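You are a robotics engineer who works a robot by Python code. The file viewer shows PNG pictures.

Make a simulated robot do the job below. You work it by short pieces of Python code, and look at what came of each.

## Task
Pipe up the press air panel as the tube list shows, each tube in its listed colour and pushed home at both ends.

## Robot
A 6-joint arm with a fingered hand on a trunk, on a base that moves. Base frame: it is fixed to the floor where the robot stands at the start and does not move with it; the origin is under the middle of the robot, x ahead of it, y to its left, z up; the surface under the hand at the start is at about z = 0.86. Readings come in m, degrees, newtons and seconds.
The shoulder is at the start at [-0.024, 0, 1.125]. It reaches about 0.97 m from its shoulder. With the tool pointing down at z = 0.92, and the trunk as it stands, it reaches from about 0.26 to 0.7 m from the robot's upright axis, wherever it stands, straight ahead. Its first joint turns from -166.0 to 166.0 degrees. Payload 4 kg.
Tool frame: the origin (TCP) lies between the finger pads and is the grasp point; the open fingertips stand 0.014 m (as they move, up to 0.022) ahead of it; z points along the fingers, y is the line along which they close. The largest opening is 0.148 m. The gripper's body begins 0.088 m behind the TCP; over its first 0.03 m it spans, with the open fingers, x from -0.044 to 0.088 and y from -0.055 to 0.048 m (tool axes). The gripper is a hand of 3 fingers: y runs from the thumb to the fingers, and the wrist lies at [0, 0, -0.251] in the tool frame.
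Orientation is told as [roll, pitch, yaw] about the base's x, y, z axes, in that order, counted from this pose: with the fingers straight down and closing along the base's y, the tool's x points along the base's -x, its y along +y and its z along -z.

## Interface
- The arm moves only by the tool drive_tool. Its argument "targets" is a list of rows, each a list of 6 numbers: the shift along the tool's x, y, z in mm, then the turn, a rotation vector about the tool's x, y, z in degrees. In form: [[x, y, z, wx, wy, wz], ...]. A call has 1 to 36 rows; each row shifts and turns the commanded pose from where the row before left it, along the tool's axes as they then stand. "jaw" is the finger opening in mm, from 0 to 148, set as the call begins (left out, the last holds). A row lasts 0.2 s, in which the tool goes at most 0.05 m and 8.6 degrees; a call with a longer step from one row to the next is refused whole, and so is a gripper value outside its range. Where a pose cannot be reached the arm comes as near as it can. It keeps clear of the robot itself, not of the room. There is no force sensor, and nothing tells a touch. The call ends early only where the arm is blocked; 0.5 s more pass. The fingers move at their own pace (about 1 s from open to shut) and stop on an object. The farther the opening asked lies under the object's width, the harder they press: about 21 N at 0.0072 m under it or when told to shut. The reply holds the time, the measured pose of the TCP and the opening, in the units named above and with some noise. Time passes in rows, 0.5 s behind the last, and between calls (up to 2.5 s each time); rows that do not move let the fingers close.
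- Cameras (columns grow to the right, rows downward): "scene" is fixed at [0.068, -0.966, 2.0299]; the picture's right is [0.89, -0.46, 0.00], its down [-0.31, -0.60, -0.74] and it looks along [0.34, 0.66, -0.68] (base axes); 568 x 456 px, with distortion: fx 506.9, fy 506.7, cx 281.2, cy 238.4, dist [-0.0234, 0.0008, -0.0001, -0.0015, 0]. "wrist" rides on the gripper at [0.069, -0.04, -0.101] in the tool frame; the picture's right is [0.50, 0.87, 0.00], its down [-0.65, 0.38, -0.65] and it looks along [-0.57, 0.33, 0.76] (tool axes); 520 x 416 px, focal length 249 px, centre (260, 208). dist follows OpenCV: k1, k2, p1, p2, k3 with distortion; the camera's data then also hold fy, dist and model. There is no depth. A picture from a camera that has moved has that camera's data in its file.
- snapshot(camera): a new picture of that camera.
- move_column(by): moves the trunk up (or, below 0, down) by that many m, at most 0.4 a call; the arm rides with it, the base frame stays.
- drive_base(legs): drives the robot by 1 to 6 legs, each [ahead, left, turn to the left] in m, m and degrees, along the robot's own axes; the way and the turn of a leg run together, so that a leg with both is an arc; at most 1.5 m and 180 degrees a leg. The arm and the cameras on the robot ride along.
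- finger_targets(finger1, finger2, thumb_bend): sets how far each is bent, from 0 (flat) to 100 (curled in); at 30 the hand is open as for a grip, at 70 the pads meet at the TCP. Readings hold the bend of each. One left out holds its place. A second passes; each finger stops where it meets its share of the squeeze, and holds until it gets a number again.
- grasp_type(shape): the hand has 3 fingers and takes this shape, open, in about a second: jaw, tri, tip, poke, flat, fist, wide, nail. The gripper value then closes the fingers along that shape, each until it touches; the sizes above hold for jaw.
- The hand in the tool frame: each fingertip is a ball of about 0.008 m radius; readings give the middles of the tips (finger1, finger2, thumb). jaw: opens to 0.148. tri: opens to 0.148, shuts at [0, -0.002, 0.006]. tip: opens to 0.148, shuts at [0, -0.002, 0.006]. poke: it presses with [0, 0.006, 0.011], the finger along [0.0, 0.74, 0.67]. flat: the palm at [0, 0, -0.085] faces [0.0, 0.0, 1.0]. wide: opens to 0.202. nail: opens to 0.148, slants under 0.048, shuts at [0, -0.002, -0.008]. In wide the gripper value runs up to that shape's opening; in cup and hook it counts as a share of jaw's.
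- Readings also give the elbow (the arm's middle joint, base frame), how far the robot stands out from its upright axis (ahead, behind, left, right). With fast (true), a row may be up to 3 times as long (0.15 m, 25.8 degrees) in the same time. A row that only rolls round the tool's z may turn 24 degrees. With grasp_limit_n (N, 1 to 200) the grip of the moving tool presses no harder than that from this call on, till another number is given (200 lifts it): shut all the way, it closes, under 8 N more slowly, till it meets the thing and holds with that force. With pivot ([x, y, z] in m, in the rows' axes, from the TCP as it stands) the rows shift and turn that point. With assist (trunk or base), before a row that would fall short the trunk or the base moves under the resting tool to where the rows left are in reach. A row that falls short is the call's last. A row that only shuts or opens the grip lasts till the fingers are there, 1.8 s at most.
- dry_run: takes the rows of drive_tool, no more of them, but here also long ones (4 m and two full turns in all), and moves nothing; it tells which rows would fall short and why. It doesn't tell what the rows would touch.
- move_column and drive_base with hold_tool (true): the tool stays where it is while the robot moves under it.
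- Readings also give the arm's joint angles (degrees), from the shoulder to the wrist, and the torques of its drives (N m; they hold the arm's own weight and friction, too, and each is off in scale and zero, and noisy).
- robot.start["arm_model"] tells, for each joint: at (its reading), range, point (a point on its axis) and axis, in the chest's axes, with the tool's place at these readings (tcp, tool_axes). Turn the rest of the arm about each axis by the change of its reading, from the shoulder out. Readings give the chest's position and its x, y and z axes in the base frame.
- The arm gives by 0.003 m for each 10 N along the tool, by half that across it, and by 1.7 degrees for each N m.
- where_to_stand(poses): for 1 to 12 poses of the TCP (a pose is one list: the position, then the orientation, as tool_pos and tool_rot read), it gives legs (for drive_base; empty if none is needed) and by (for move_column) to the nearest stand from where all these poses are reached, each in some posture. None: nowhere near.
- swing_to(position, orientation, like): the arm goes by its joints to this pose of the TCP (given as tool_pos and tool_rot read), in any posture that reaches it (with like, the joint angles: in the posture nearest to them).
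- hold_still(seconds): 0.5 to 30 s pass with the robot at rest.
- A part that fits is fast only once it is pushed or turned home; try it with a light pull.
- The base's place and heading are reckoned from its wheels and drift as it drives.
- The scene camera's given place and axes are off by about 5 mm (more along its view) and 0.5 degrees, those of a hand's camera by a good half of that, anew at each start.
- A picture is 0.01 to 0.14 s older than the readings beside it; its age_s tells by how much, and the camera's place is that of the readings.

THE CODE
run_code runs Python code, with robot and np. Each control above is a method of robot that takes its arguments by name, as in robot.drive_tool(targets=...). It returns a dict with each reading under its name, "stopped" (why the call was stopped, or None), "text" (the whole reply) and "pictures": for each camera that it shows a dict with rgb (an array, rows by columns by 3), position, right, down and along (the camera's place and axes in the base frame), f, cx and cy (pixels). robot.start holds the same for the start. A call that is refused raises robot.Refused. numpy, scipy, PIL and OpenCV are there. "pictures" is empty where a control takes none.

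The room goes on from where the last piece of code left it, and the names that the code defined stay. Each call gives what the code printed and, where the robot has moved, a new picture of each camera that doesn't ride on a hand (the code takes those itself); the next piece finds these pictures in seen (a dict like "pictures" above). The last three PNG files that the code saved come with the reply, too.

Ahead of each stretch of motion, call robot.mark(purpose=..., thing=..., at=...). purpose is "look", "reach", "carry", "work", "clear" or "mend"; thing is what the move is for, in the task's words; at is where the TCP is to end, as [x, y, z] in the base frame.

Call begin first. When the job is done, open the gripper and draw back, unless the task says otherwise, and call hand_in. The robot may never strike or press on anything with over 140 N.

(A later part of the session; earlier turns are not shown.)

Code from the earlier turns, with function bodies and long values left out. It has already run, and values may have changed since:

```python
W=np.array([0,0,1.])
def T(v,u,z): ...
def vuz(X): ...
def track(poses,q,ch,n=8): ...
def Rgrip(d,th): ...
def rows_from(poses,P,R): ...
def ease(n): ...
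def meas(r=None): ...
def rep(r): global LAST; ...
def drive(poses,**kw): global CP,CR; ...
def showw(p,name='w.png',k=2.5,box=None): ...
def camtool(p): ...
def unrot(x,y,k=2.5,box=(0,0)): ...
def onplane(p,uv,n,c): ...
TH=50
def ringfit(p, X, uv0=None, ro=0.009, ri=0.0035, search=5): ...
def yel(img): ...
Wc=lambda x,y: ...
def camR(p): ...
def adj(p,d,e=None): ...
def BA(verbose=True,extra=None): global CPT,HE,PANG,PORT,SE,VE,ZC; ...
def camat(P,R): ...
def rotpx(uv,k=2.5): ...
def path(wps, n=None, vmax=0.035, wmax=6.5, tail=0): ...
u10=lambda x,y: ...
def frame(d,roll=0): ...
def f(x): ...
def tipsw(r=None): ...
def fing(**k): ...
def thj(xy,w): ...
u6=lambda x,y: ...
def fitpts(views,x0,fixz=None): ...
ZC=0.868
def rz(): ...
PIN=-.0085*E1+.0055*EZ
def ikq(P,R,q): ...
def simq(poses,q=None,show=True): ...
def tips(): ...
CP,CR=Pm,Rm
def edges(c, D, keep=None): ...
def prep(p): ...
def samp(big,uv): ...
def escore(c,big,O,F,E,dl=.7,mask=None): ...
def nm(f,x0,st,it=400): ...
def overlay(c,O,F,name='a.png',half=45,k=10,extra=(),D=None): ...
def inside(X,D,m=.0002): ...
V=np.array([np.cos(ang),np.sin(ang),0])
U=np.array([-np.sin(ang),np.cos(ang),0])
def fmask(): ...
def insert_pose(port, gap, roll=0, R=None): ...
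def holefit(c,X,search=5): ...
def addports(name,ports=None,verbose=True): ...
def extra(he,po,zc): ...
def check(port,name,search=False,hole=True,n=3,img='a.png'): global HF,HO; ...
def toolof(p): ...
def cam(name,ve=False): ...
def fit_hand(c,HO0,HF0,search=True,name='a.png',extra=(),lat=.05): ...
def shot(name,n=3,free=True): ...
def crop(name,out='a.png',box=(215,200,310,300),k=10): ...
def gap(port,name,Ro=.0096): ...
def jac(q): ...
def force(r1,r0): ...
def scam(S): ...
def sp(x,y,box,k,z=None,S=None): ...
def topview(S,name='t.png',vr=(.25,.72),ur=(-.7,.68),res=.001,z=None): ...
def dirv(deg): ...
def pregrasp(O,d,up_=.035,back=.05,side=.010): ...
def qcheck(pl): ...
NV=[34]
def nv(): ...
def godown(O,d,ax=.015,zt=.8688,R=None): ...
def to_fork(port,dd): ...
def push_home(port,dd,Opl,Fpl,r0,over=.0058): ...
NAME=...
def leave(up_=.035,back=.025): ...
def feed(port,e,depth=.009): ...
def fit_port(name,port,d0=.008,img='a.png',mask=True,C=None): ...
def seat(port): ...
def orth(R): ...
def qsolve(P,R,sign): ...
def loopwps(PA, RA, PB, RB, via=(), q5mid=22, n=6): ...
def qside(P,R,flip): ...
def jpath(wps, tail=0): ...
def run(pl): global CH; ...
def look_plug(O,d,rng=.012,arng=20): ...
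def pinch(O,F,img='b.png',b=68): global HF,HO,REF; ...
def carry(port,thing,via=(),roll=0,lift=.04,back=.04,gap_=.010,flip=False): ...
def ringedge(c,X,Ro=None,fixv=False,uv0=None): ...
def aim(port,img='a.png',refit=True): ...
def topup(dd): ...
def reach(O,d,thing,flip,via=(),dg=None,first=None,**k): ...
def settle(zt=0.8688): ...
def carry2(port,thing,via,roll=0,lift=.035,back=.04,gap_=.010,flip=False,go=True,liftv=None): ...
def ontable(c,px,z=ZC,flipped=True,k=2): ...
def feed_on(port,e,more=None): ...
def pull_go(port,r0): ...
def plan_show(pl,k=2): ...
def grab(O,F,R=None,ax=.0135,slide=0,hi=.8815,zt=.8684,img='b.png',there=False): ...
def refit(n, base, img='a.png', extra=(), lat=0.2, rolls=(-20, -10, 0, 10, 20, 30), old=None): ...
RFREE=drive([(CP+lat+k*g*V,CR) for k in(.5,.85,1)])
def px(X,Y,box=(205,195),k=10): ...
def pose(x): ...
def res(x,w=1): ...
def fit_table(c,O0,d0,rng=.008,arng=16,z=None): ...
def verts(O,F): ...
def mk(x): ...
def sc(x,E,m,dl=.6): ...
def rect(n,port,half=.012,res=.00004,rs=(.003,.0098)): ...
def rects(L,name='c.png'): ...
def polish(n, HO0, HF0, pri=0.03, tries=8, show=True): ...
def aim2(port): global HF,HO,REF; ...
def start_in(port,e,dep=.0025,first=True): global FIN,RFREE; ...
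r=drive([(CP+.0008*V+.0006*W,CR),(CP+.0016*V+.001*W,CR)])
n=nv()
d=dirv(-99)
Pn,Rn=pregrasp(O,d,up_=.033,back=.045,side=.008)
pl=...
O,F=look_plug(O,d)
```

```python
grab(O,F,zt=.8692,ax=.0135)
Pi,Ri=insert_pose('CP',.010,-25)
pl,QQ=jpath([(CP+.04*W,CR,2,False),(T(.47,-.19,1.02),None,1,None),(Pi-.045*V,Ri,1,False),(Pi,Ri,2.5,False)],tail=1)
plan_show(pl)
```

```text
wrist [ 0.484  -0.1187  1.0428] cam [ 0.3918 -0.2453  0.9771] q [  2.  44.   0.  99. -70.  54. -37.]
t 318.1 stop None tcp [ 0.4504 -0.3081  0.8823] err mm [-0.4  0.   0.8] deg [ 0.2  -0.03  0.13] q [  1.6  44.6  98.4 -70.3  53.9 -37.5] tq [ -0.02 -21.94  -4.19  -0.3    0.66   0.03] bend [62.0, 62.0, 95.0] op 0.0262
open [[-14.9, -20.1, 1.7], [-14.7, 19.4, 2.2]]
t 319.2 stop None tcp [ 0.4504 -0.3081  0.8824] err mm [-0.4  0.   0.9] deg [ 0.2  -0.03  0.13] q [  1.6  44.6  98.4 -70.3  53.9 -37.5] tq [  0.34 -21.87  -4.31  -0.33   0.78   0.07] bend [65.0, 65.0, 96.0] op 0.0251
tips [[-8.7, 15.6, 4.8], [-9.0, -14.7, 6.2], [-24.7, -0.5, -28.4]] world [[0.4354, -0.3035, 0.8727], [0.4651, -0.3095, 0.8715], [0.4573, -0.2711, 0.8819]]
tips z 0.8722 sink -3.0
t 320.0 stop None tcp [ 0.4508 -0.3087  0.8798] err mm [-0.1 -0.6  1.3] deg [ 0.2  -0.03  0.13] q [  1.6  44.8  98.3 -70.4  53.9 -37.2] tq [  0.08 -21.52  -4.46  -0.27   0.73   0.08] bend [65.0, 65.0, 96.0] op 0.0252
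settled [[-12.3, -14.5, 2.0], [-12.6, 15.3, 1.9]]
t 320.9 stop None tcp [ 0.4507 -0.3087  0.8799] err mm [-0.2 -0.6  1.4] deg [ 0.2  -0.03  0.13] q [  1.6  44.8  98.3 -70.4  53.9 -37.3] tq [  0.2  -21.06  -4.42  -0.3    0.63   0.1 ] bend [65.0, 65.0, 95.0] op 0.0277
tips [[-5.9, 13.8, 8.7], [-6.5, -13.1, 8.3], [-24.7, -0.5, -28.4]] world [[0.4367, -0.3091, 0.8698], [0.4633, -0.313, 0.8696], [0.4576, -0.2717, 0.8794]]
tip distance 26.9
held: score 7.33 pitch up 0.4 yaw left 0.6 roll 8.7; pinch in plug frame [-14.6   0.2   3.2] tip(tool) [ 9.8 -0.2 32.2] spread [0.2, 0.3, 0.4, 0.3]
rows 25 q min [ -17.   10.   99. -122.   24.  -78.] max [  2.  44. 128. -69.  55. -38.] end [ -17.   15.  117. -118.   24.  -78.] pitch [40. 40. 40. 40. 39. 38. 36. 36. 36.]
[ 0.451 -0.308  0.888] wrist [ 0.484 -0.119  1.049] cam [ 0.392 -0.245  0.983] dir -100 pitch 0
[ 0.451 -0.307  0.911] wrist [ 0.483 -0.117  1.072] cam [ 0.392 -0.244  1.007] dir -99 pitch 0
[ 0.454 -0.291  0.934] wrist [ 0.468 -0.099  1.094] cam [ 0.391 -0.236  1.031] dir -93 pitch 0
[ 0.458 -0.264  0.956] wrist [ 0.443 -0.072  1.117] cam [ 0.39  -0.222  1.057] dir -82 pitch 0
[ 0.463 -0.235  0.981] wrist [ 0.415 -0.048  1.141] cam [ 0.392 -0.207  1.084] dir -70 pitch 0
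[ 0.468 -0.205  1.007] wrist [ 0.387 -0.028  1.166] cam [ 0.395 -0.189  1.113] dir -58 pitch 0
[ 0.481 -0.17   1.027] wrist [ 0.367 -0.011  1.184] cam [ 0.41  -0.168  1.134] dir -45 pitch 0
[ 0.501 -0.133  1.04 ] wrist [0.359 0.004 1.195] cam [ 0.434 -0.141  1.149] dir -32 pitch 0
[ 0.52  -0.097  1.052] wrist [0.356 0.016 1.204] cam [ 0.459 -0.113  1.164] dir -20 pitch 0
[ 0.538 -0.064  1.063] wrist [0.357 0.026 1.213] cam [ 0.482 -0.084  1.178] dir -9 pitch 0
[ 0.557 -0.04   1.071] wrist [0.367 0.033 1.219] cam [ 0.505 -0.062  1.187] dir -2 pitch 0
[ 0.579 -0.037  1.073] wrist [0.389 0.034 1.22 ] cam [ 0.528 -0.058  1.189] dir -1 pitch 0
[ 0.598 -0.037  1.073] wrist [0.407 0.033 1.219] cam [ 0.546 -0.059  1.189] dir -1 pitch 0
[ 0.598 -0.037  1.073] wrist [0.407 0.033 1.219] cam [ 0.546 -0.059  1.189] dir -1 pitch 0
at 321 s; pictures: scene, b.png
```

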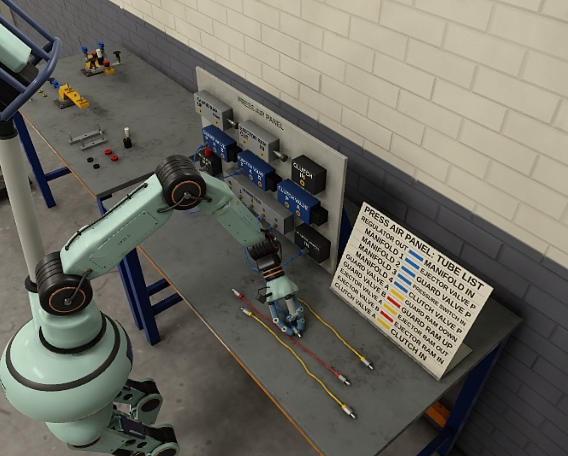

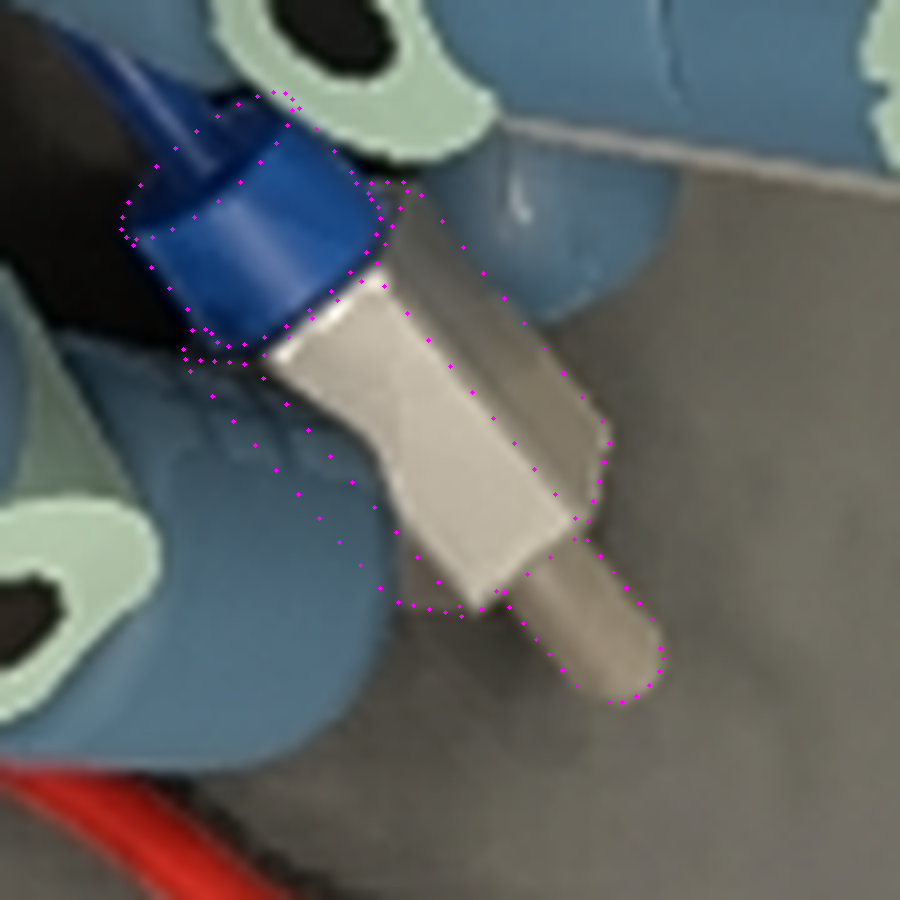

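```python
robot.mark(purpose='carry',thing='blue tube, second end to '+NAME['CP'],at=[float(x) for x in Pi])
run(pl);tips();e=aim2('CP')
showw(cam('W%d'%NV[0]),k=2)
```

```text
t 326.3 stop None tcp [ 0.5995 -0.0366  1.0742] err mm [1.8 0.5 1.6] deg [-0.3   0.02 -0.17] q [ -16.6   15.4  116.5 -116.9   24.1  -79.2] tq [ -0.66 -16.19  -6.12  -0.28   0.79   0.11] bend [65.0, 65.0, 95.0] op 0.027
tips [[-8.0, 13.4, 9.3], [-7.7, -14.3, 9.2], [-24.7, -0.5, -28.4]] world [[0.6012, -0.0539, 1.069], [0.6017, -0.0288, 1.0574], [0.5619, -0.0359, 1.0735]]
score 6.52 pitch 2.2 yaw -1.2 roll -16 pinch [-14.1   1.2   3.3] tip(tool) [ 8.3 -0.2 32.3]
score 6.52 pitch 1.8 yaw -1.1 roll -16 pinch [-13.9   1.2   2.8] tip(tool) [ 8.4 -0.  31.9]
score 6.50 pitch 2.1 yaw -1.1 roll -16 pinch [-14.1   1.2   3.2] tip(tool) [ 8.3 -0.2 32.2]
score 6.46 pitch 2.0 yaw -1.1 roll -16 pinch [-14.1   1.2   3.2] tip(tool) [ 8.3 -0.2 32.3]
 6.37 pitch 2.7 yaw -1.5 [-14.5  -0.9   4.5] [ 8.1 -0.6 33.1]
 6.31 pitch 2.9 yaw -1.5 [-14.6  -1.    4.6] [ 8.1 -0.7 33.2]
 6.30 pitch 3.0 yaw -1.6 [-14.7  -1.2   4.9] [ 8.  -0.8 33.5]
 6.30 pitch 2.6 yaw -1.4 [-14.4  -0.8   4.2] [ 8.2 -0.5 32.9]
W151 ring R 9.82 n 72 ring-map [-0.3  0.3  0. ] size-plane -0.7 tip shift [0. 0. 0.] 
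port - tip mm [8.82 0.49 1.19] axis left -1.0 up 2.9 deg
at 326 s; pictures: scene, a.png, w.png
```

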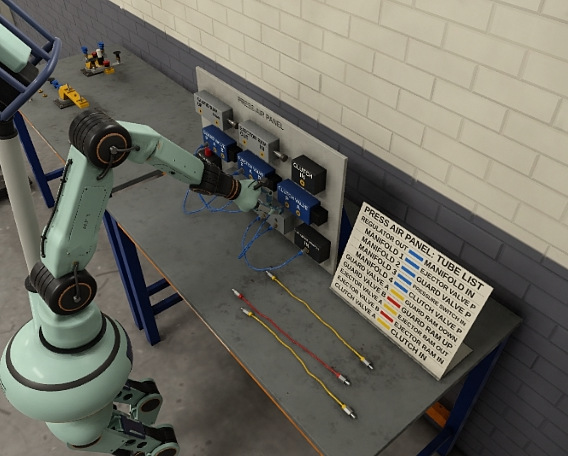

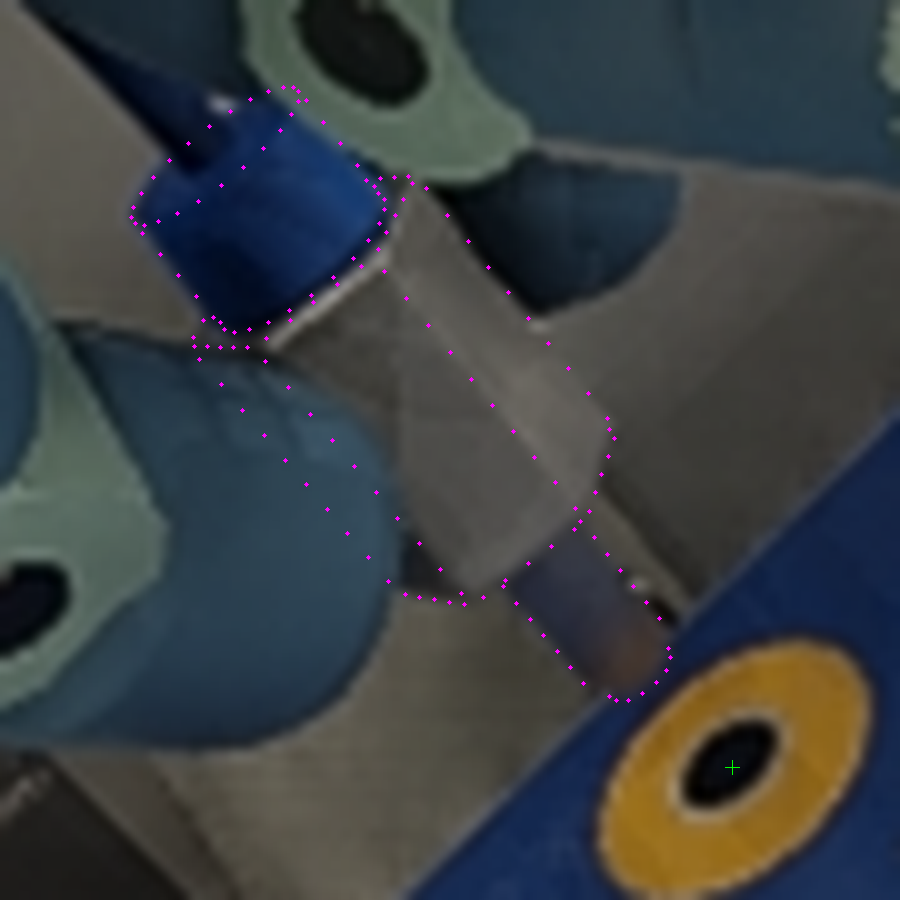

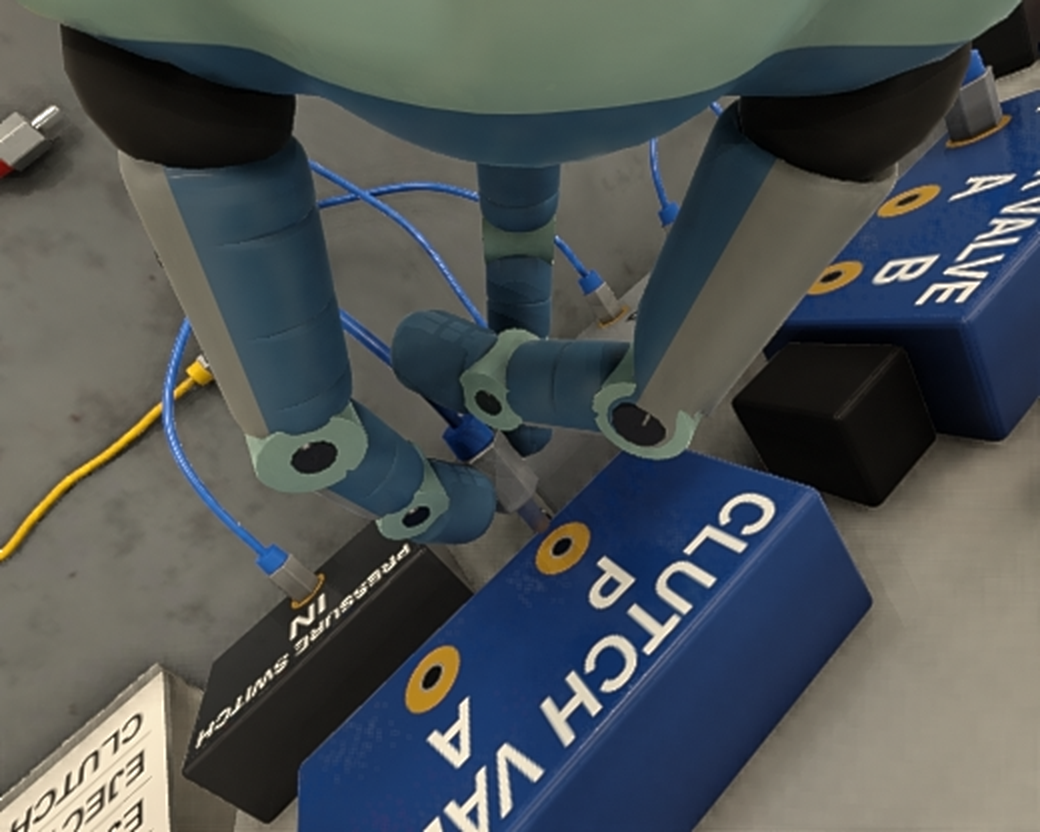

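```python
e=start_in('CP',e)
```

```text
t 327.2 stop None tcp [ 0.6057 -0.035   1.0749] err mm [1.  1.6 1.1] deg [-0.2  -0.16 -0.09] q [ -16.7   15.8  115.5 -115.4   23.9  -80.7] tq [ -0.78 -16.33  -6.59  -0.29   0.75   0.14] bend [65.0, 65.0, 95.0] op 0.027
W152 ring R 9.78 n 67 ring-map [-0.1  0.1  0.2] size-plane -0.3 tip shift [0. 0. 0.] 
port - tip mm [ 3.25 -1.26  0.18] axis left -0.9 up 3.0 deg
t 327.9 stop None tcp [ 0.6097 -0.037   1.074 ] err mm [-0.8  0.4  0.1] deg [-0.2   0.02 -0.17] q [ -16.5   16.4  114.5 -114.8   23.6  -81.5] tq [ -0.44 -16.65  -6.57  -0.3    0.77   0.13] bend [65.0, 65.0, 95.0] op 0.027
force [ 0.1 -0.3 -0. ]
tips [[-8.0, 13.4, 9.3], [-7.7, -14.3, 9.2], [-24.7, -0.5, -28.4]] world [[0.6114, -0.0544, 1.0687], [0.6118, -0.0292, 1.0572], [0.572, -0.0363, 1.0733]]
W153 ring R 9.79 n 66 ring-map [-0.1 -0.4  0. ] size-plane -0.4 tip shift [0. 0. 0.] 
port - tip mm [-1.93  0.09  0.73] axis left -1.0 up 2.9 deg
W152 [ 0.56  0.08 -0.82]
W153 [ 0.54  0.08 -0.84]
at 328 s; pictures: scene, c.png, b.png, a.png
```

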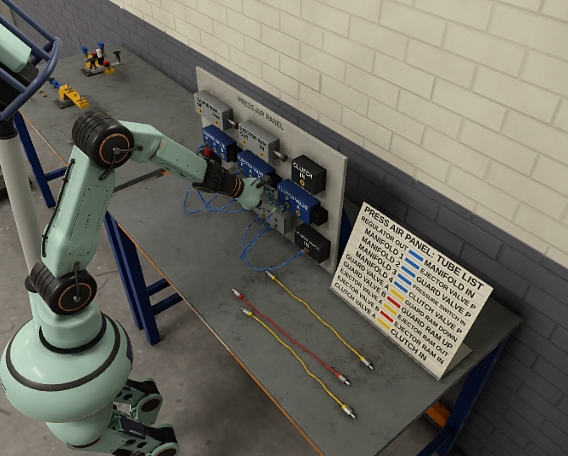

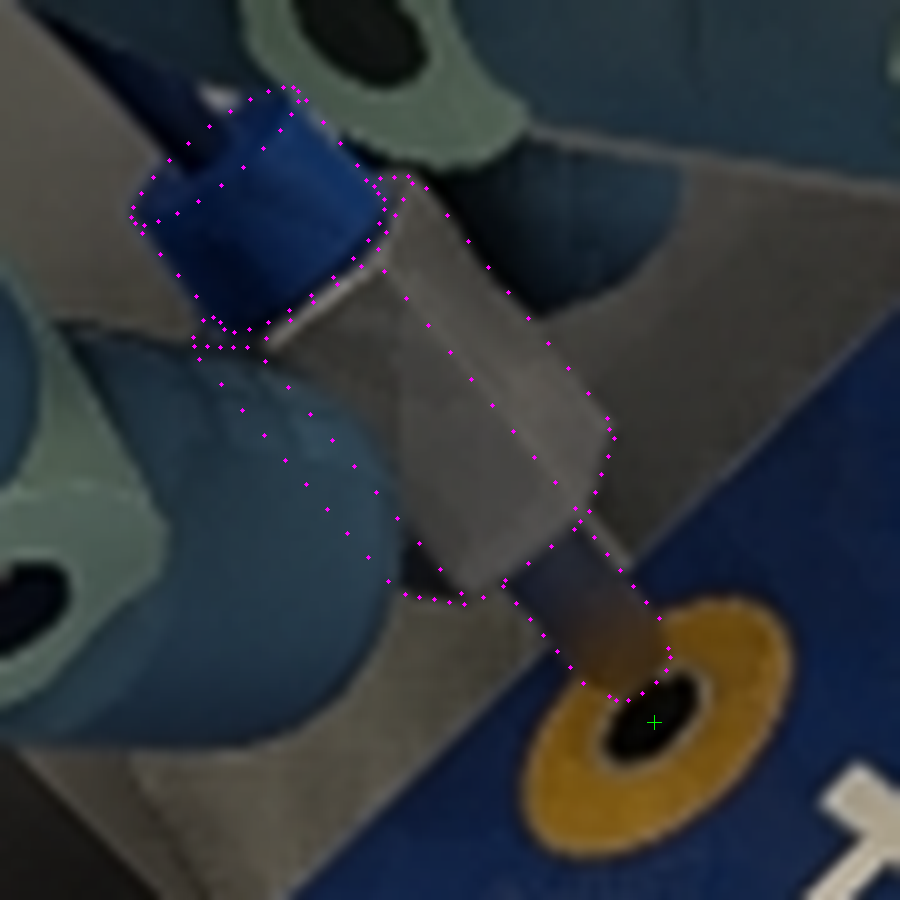

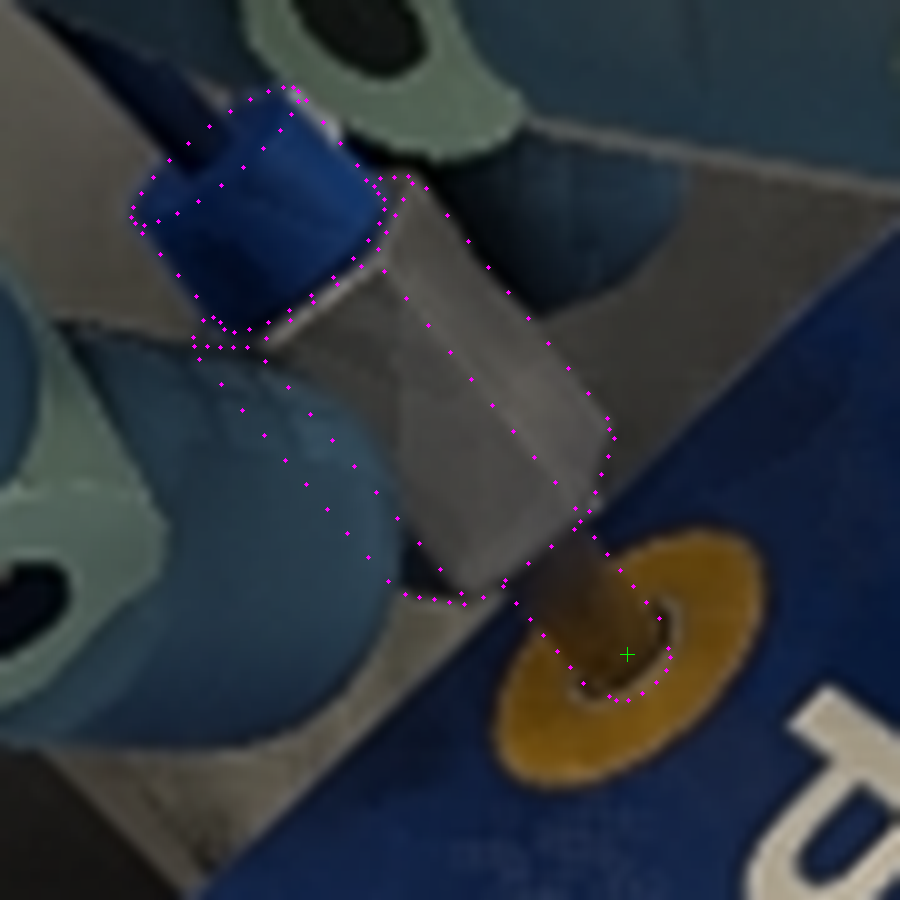

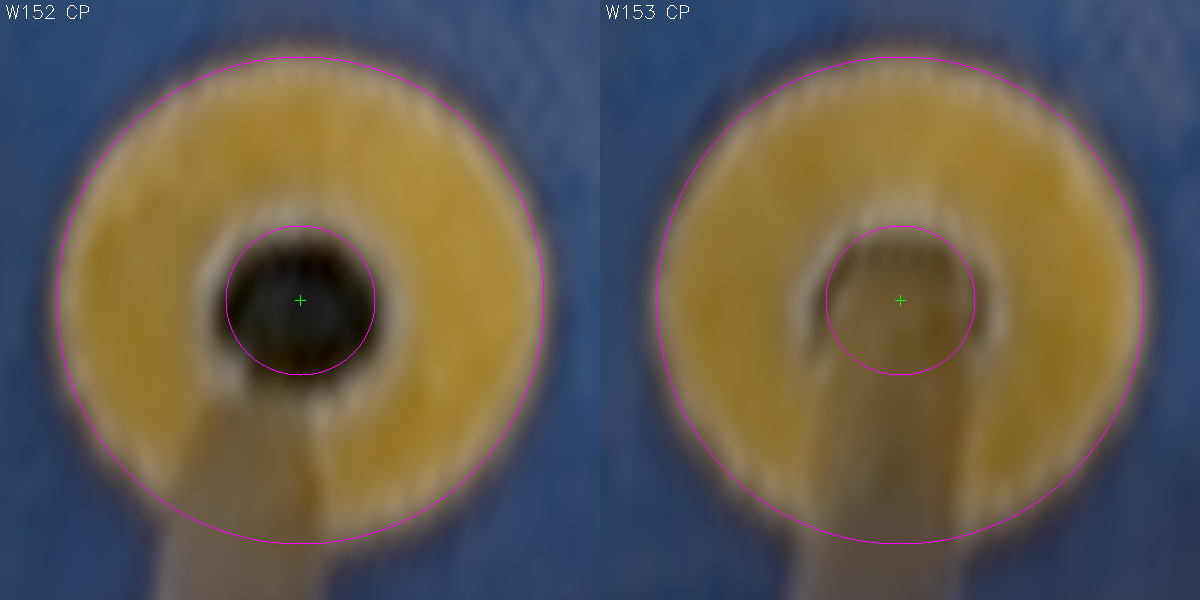

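```python
def feed_on(port,e,more=None):
    dd,O_,F_=fit_port('W%d'%NV[0],port,img='c.png');lat=(e-(e@V)*V)*.4;upv=CR@Rgrip([1,0,0],TH).T@W
    g=more or min(.0075,dd-.005)
    r=drive([(CP+lat+k*g*V+.0007*k*k*upv,CR) for k in(.35,.7,1)]);print('fed %.1f force'%(g*1000),np.round(force(r,RFREE),1));tips()
    n=nv();shot(n,3,free=False);return fit_port(n,port)[0]
dd=feed_on('CP',e)
if .004<dd<.0082: S=seat('CP')
```

```text
W153 shoulder off face 12.3 mm roll,pitch,yaw [-15.5  -2.8  -1. ] score 6.59 pinch in plug [-14.2   1.2   3.7] ring-map [-0.  -0.4 -0.1]
t 329.1 stop None tcp [ 0.6159 -0.0344  1.0755] err mm [-1.9  2.7  0.6] deg [-0.2   0.02 -0.17] q [ -16.6   17.   113.  -112.8   23.2  -83.6] tq [ -0.45 -16.46  -8.11  -0.55   0.73   0.1 ] bend [64.0, 64.0, 96.0] op 0.0262
fed 7.3 force [ 5.3 -0.4 -1.1]
tips [[-10.1, 14.2, 9.1], [-9.2, -13.8, 9.0], [-24.7, -0.5, -28.4]] world [[0.616, -0.053, 1.0693], [0.6169, -0.0274, 1.058], [0.5782, -0.0336, 1.0748]]
W154 shoulder off face 7.5 mm roll,pitch,yaw [-14.8  -1.5  -1.2] score 6.92 pinch in plug [-14.8   0.4   5.5] ring-map [-0.   1.1 -1.5]
t 330.4 stop None tcp [ 0.6179 -0.0373  1.0753] err mm [ 0.1 -0.2  0.4] deg [-0.3  -0.07 -0.13] q [ -16.5   17.1  112.9 -113.2   23.3  -83.3] tq [ -0.77 -16.59  -6.66  -0.18   0.65   0.13] bend [62.0, 62.0, 96.0] op 0.0263
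tips [[-11.2, 18.8, 6.6], [-12.4, -19.1, 5.7], [-24.7, -0.5, -28.4]] world [[0.6154, -0.0597, 1.0717], [0.6144, -0.0256, 1.0552], [0.5803, -0.0366, 1.0745]]
W155 shoulder off face 7.4 mm roll,pitch,yaw [-16.   -5.    1.3] score 6.36 pinch in plug [-16.2   2.    5.5] ring-map [-0.  -0.6 -0.3]
to fork [-25.3  -3.9  -9.4]
t 331.4 stop None tcp [ 0.5924 -0.0391  1.0677] err mm [-0.1  1.9  2.3] deg [-0.3  -0.07 -0.23] q [ -16.3   15.2  118.3 -120.6   24.7  -75.3] tq [ -0.47 -15.58  -6.39  -0.12   0.66   0.09] bend [62.0, 62.0, 95.0] op 0.0263
t 332.7 stop None tcp [ 0.5909 -0.0402  1.0671] err mm [-1.6  0.8  1.7] deg [-0.3  -0.07 -0.23] q [ -16.3   15.1  118.4 -120.5   24.7  -75.5] tq [ -0.72 -15.98  -6.72  -0.28   0.78   0.11] bend [68.0, 68.0, 97.0] op 0.0266
tips [[-5.5, 9.0, 6.5], [-5.3, -8.7, 6.2], [-25.0, 0.1, -28.6]] world [[0.5921, -0.0519, 1.0634], [0.5923, -0.0358, 1.0561], [0.5529, -0.04, 1.0665]]
W156 shoulder off face 7.4 mm roll,pitch,yaw [-16.6  -4.3   0.8] score 6.47 pinch in plug [-38.4   0.5   2.2] ring-map [-0.  -0.8 -0.5]
t 334.2 stop None tcp [ 0.602  -0.0405  1.067 ] err mm [-7.1  0.5  1.6] deg [-0.2   0.11 -0.31] q [ -16.    16.6  115.7 -117.9   23.9  -78.3] tq [ -0.08 -15.57 -10.47  -0.81   1.33   0.11] bend [69.0, 69.0, 97.0] op 0.028
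push 16.6 mm, force [12.  -1.8 -0.6]
tips [[-5.1, 8.6, 6.0], [-5.1, -9.3, 5.8], [-25.3, 0.0, -30.5]] world [[0.6031, -0.0516, 1.0636], [0.6032, -0.0354, 1.0561], [0.5624, -0.0397, 1.0674]]
W157 shoulder off face -0.1 mm roll,pitch,yaw [-19.7  -3.8   0.3] score 6.23 pinch in plug [-33.7   0.1   4.7] ring-map [-0.   0.5 -3.8]
t 335.5 stop None tcp [ 0.5986 -0.0401  1.0658] err mm [1.5 0.9 0.4] deg [-0.2  -0.16 -0.09] q [ -16.1   15.9  117.2 -120.4   24.5  -75.8] tq [ -0.38 -15.05  -4.8   -0.06   0.46   0.09] bend [70.0, 69.0, 98.0] op 0.0296
pull [-2.1  0.2 -0.7]
t 336.6 stop None tcp [ 0.5968 -0.0409  1.0651] err mm [-0.3  0.  -0.3] deg [-0.3  -0.07 -0.23] q [ -16.1   15.8  117.4 -120.3   24.5  -75.8] tq [ -0.33 -15.78  -6.46  -0.2    0.73   0.08] bend [62.0, 62.0, 97.0] op 0.0304
tips [[-10.7, 20.4, 6.0], [-11.5, -19.8, 5.7], [-24.9, -0.2, -33.1]] world [[0.5941, -0.0645, 1.0629], [0.5939, -0.0283, 1.0454], [0.5554, -0.0391, 1.0671]]
W158 shoulder off face -0.2 mm roll,pitch,yaw [-19.2   0.4  -0.4] score 6.00 pinch in plug [-44.6  -3.2  -6.4] ring-map [-0.  -0.3 -0.3]
at 337 s; pictures: scene, b.png, a.png, t.png
```

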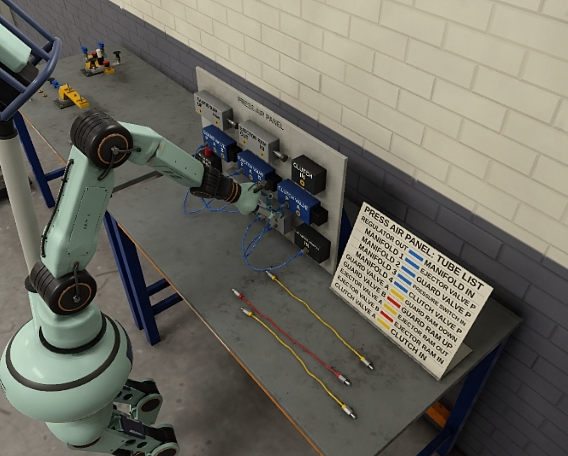

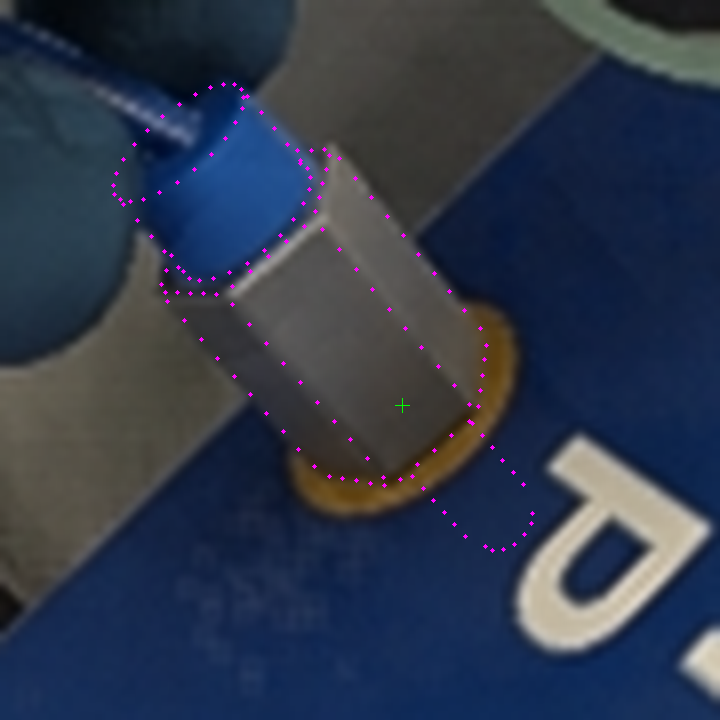

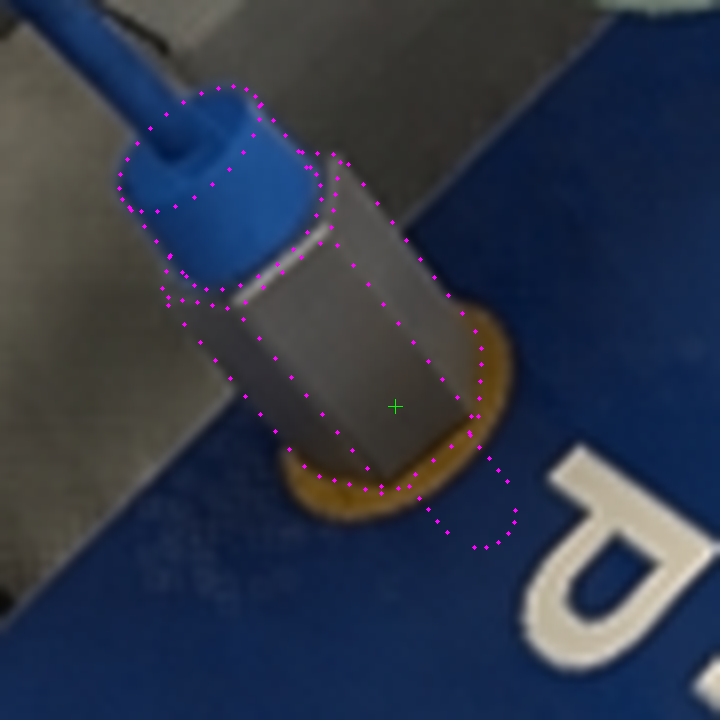

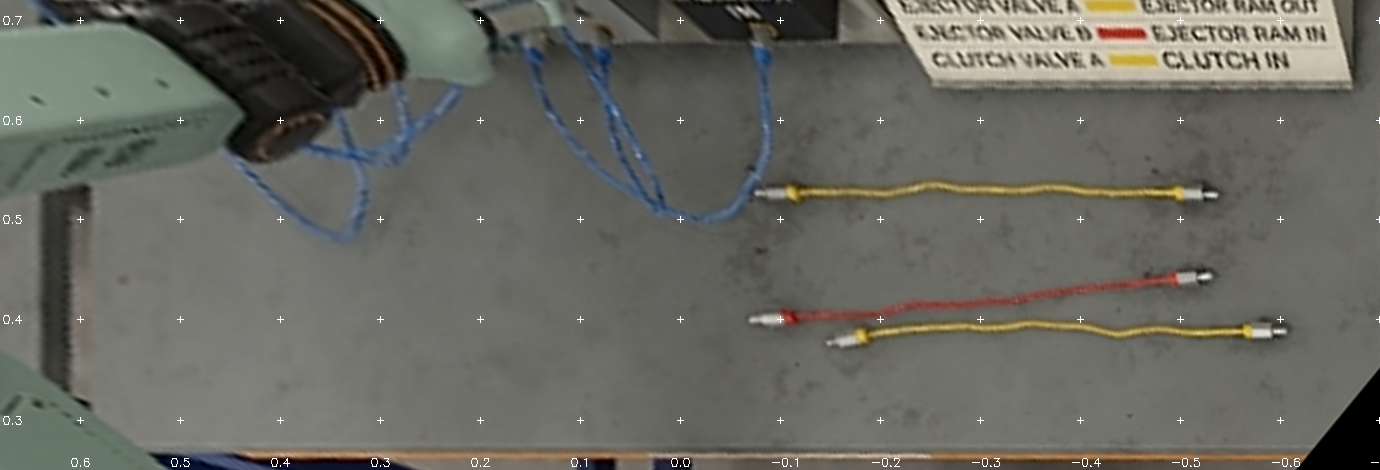

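```python
O=T(.379,-.162,ZC);d=dirv(100)
Pn,Rn=pregrasp(O,d,up_=.033,back=.04,side=.008)
pl,QQ=jpath([(CP+.04*W-.03*V+.008*U,CR,2,False),(T(.49,-.13,1.10),None,1,None),(Pn+.04*W-.003*d,Rn,1,True),(Pn,Rn,2,True)])
plan_show(pl,3)
assert np.abs(QQ[:,3]).max()<160 and np.abs(QQ[:,5]).max()<170 and np.abs(QQ[:,4]).max()<112
robot.mark(purpose='reach',thing='yellow tube for GUARD VALVE A, first end',at=[float(x) for x in O-.014*d+.013*W])
run(pl);O,F=look_plug(O,d)
```

```text
rows 26 q min [ -17.    1.   77. -149.  -91. -156.] max [  30.   51.  124. -112.   24.  -78.] end [  30.   51.   77. -149.  -89. -156.] pitch [36. 37. 44. 51. 58. 58. 51. 42. 40.]
[ 0.59  -0.039  1.074] wrist [0.399 0.032 1.221] cam [ 0.539 -0.061  1.19 ] dir -1 pitch 0
[ 0.563 -0.041  1.102] wrist [0.373 0.023 1.254] cam [ 0.515 -0.064  1.22 ] dir 2 pitch -2
[ 0.528 -0.082  1.103] wrist [ 0.349 -0.053  1.276] cam [ 0.501 -0.109  1.226] dir 14 pitch -9
[ 0.49  -0.129  1.096] wrist [ 0.333 -0.141  1.291] cam [ 0.487 -0.157  1.221] dir 30 pitch -17
[ 0.465 -0.153  1.06 ] wrist [ 0.346 -0.213  1.272] cam [ 0.487 -0.185  1.182] dir 47 pitch -21
[ 0.441 -0.175  1.021] wrist [ 0.37  -0.288  1.234] cam [ 0.486 -0.212  1.136] dir 67 pitch -18
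[ 0.418 -0.196  0.985] wrist [ 0.399 -0.354  1.179] cam [ 0.481 -0.235  1.09 ] dir 85 pitch -11
[ 0.4   -0.212  0.953] wrist [ 0.425 -0.398  1.12 ] cam [ 0.475 -0.251  1.05 ] dir 98 pitch -2
[ 0.396 -0.213  0.92 ] wrist [ 0.43  -0.403  1.081] cam [ 0.473 -0.252  1.015] dir 100 pitch 0
[ 0.396 -0.213  0.911] wrist [ 0.429 -0.402  1.072] cam [ 0.473 -0.251  1.006] dir 100 pitch 0
t 342.3 stop None tcp [ 0.3949 -0.2128  0.911 ] err mm [-1.2 -0.3  0.3] deg [0.08 0.12 0.21] q [  29.7   51.6   76.9 -148.9  -89.6 -156.3] tq [  1.48 -23.31  -5.13   0.38  -0.61   0.02] bend [62.0, 62.0, 95.0] op 0.0266
plug [ 0.3812 -0.158   0.8677] dir 101.0 roll -15.5 score 7.59
at 342 s; pictures: scene, w.png, a.png
```

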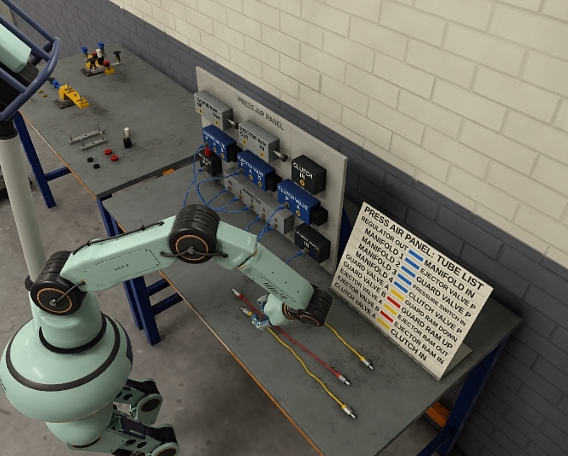

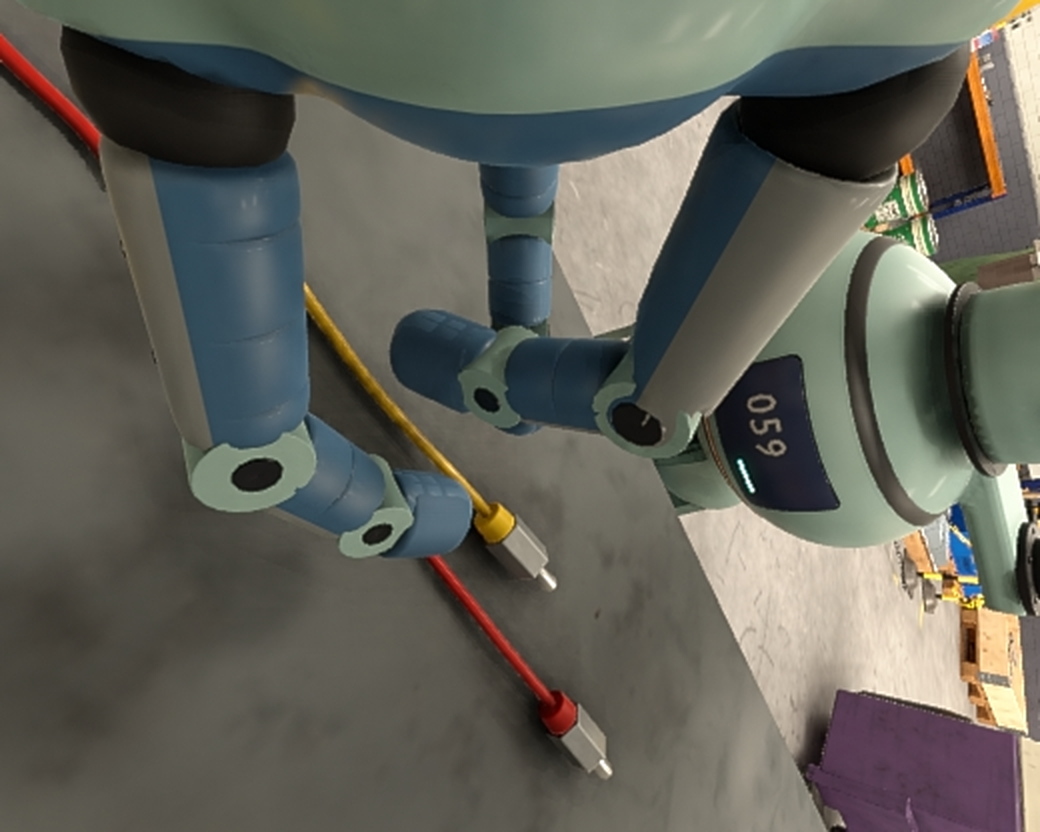

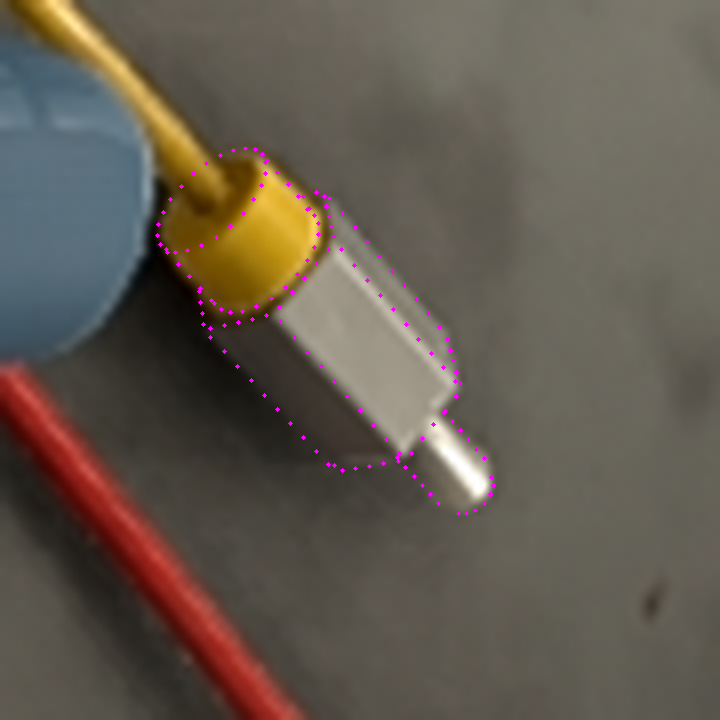

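```python
c=cam('W%d'%NV[0]);d=F[:,0];l=np.cross(W,d)
for z in(.862,.867): print([np.round((ontable(c,p,z)-O)@frame(d)*1000,1)[:2].tolist() for p in[(435,560),(490,625),(545,695)]])
R1=Rgrip(d,TH);Pg=O-.0135*d-R1@PIN;Pg[2]=.8825
pl=path([(Pg+.003*l+.012*W-.002*d,R1,1.5),(Pg+.003*l,R1,2),(Pg+.010*l-.001*W,R1,2)])
run(pl);tips()
O,F=look_plug(O+.006*l,d,rng=.006,arng=12)
print(np.round((tipsw()[:2]-O)@frame(F[:,0])*1000,1))
```

```text
[[-30.9, -22.2], [2.1, -24.7], [40.9, -28.8]]
[[-33.6, -23.8], [-1.8, -26.2], [35.6, -30.2]]
t 344.1 stop None tcp [ 0.3726 -0.173   0.8825] err mm [-1. -1.  1.] deg [ 0.1   0.02 -0.17] q [  27.8   49.7   87.6 -147.8  -81.6 -160.3] tq [  1.34 -22.52  -4.78   0.3   -0.71   0.12] bend [62.0, 62.0, 96.0] op 0.0264
tips [[-10.7, 20.4, 6.0], [-11.5, -19.8, 5.7], [-25.6, -0.2, -27.7]] world [[0.3931, -0.1714, 0.8704], [0.3537, -0.1797, 0.87], [0.3795, -0.21, 0.8806]]
plug [ 0.3758 -0.1595  0.8677] dir 99.6 roll 32.8 score 7.88
[[-14.6 -15.1   2.7]
 [-16.2  25.1   2.3]]
at 344 s; pictures: scene, w.png, a.png
```

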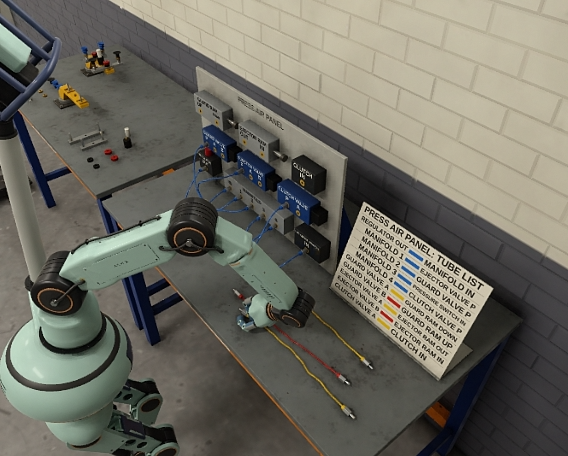

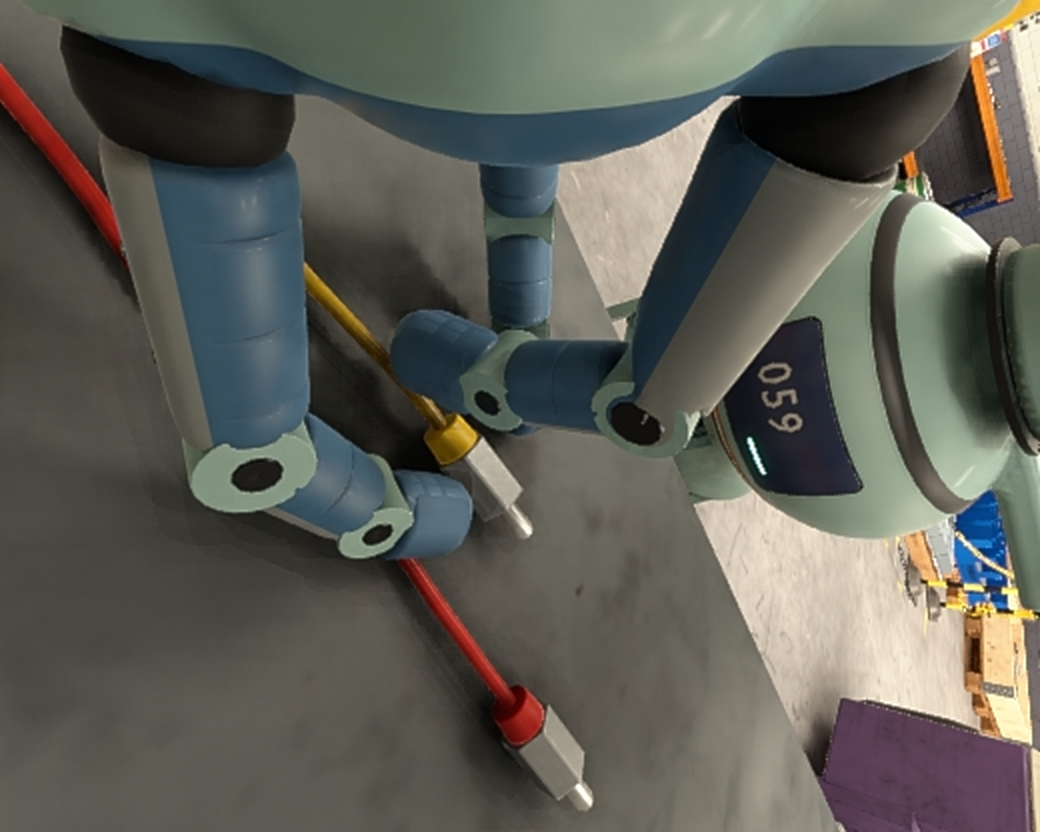

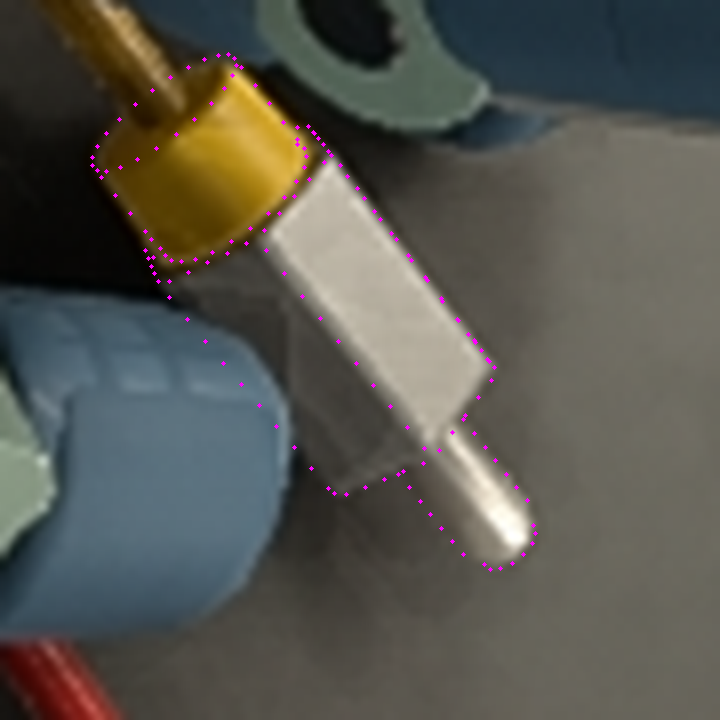

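```python
l=np.cross(W,F[:,0]);O=O+.002*l
grab(O,F,there=True,zt=.8691)
Pi,Ri=insert_pose('GA',.010,0)
via=[(T(.345,.0,.915),Rgrip(dirv(88),TH),1,True),(T(.35,.25,.96),Rgrip(dirv(70),TH),1,True),T(.42,.365,1.05)]
pl,QQ=jpath([(CP+.028*W-.005*V,CR,2,True),*[(w,None,1,None) if not isinstance(w,tuple) else w for w in via],(Pi-.045*V,Ri,1,False),(Pi,Ri,2.5,False)],tail=1)
plan_show(pl);print(np.round(QQ[::3]))
```

```text
wrist [ 0.4081 -0.3615  1.0428] cam [ 0.4525 -0.2113  0.9771] q [  28.   50.    0.   88. -147.  -81. -160.]
t 344.9 stop None tcp [ 0.3751 -0.1713  0.8826] err mm [-0.7  0.6  1.1] deg [0.18 0.13 0.27] q [  27.9   49.8   87.5 -147.2  -81.4 -159.7] tq [  1.59 -22.66  -4.08   0.47  -0.6    0.12] bend [62.0, 62.0, 96.0] op 0.0264
open [[-13.7, -19.8, 2.8], [-14.6, 20.4, 2.5]]
t 345.8 stop None tcp [ 0.3751 -0.1714  0.8826] err mm [-0.7  0.5  1.1] deg [ 0.02 -0.1   0.17] q [  27.9   49.8   87.5 -147.2  -81.4 -159.8] tq [  1.18 -22.3   -4.37   0.39  -0.72   0.09] bend [65.0, 65.0, 95.0] op 0.0257
tips [[-7.8, 15.3, 5.7], [-8.4, -14.5, 5.7], [-25.6, -0.2, -27.7]] world [[0.3903, -0.1694, 0.873], [0.361, -0.1749, 0.8725], [0.3813, -0.2085, 0.8808]]
tips z 0.8728 sink -3.7
t 346.7 stop None tcp [ 0.3758 -0.172   0.8793] err mm [-0.1 -0.2  1.5] deg [ 0.02 -0.1   0.17] q [  27.9   50.2   87.4 -147.2  -81.2 -159.9] tq [  1.13 -21.93  -3.71   0.2   -0.4    0.06] bend [65.0, 65.0, 94.0] op 0.0259
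settled [[-13.0, -15.2, 2.0], [-13.5, 14.6, 1.5]]
t 347.6 stop None tcp [ 0.3758 -0.172   0.879 ] err mm [-0.1 -0.2  1.2] deg [ 0.02 -0.1   0.17] q [  27.9   50.2   87.4 -147.2  -81.2 -159.9] tq [  0.94 -21.86  -3.99   0.37  -0.66   0.1 ] bend [66.0, 65.0, 96.0] op 0.0276
tips [[-5.9, 13.2, 8.4], [-5.8, -13.5, 8.8], [-25.6, -0.2, -27.7]] world [[0.3884, -0.1672, 0.8691], [0.362, -0.1714, 0.8689], [0.382, -0.2092, 0.8772]]
tip distance 26.7
held: score 8.34 pitch up -0.1 yaw left -0.5 roll 24.9; pinch in plug frame [-14.9   0.9   2.5] tip(tool) [10.5 -0.1 32.4] spread [1.3, 1.2, 0.4, 0.2]
rows 35 q min [ -55.   12.   88. -147.  -82. -164.] max [ 28.  50. 141. -71.  36. -76.] end [-52.  31.  91. -78.  34. -82.] pitch [40. 40. 38. 39. 39. 40. 46. 49. 48. 44. 40. 40.]
[ 0.375 -0.172  0.884] wrist [ 0.407 -0.362  1.045] cam [ 0.451 -0.211  0.98 ] dir 100 pitch 0
[ 0.372 -0.17   0.898] wrist [ 0.403 -0.36   1.059] cam [ 0.448 -0.209  0.994] dir 99 pitch 0
[ 0.366 -0.142  0.907] wrist [ 0.389 -0.336  1.065] cam [ 0.441 -0.187  1.002] dir 97 pitch 1
[ 0.358 -0.09   0.91 ] wrist [ 0.366 -0.287  1.066] cam [ 0.429 -0.141  1.004] dir 92 pitch 2
[ 0.35  -0.031  0.913] wrist [ 0.346 -0.226  1.071] cam [ 0.418 -0.086  1.008] dir 89 pitch 1
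[0.346 0.032 0.921] wrist [ 0.326 -0.162  1.079] cam [ 0.409 -0.029  1.015] dir 84 pitch 1
[0.347 0.099 0.933] wrist [ 0.307 -0.092  1.091] cam [0.404 0.031 1.026] dir 77 pitch 1
[0.348 0.168 0.945] wrist [ 0.295 -0.018  1.106] cam [0.401 0.097 1.039] dir 73 pitch 0
[0.351 0.237 0.959] wrist [0.288 0.057 1.122] cam [0.399 0.166 1.055] dir 70 pitch 0
[0.376 0.293 0.993] wrist [0.3   0.135 1.173] cam [0.42  0.226 1.095] dir 65 pitch -6
[0.407 0.343 1.033] wrist [0.302 0.215 1.222] cam [0.437 0.275 1.138] dir 53 pitch -9
[0.439 0.363 1.053] wrist [0.307 0.263 1.242] cam [0.453 0.291 1.159] dir 40 pitch -9
[0.473 0.36  1.059] wrist [0.32  0.287 1.245] cam [0.47  0.286 1.165] dir 28 pitch -8
[0.504 0.356 1.065] wrist [0.334 0.311 1.244] cam [0.483 0.282 1.168] dir 18 pitch -5
[0.533 0.353 1.07 ] wrist [0.348 0.334 1.239] cam [0.494 0.281 1.169] dir 7 pitch -2
[0.558 0.352 1.073] wrist [0.366 0.348 1.235] cam [0.508 0.282 1.169] dir 1 pitch 0
[0.58  0.351 1.073] wrist [0.387 0.35  1.234] cam [0.529 0.282 1.169] dir 0 pitch 0
[0.597 0.351 1.073] wrist [0.405 0.35  1.234] cam [0.546 0.282 1.169] dir 1 pitch 0
[0.597 0.351 1.073] wrist [0.405 0.35  1.234] cam [0.546 0.282 1.169] dir 1 pitch 0
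[[  28.   50.   88. -147.  -81. -160.]
 [  28.   46.   92. -146.  -81. -160.]
 [  25.   40.  107. -137.  -72. -161.]
 [  17.   32.  122. -125.  -62. -162.]
 [   4.   25.  135. -104.  -54. -163.]
 [ -15.   20.  141.  -80.  -45. -164.]
 [ -35.   13.  134.  -72.  -26. -146.]
 [ -50.   13.  121.  -76.    1. -116.]
 [ -53.   17.  113.  -79.   15.  -99.]
 [ -55.   22.  106.  -81.   27.  -85.]
 [ -55.   27.   98.  -81.   35.  -76.]
 [ -53.   30.   92.  -78.   35.  -81.]]
at 348 s; pictures: scene, b.png
```

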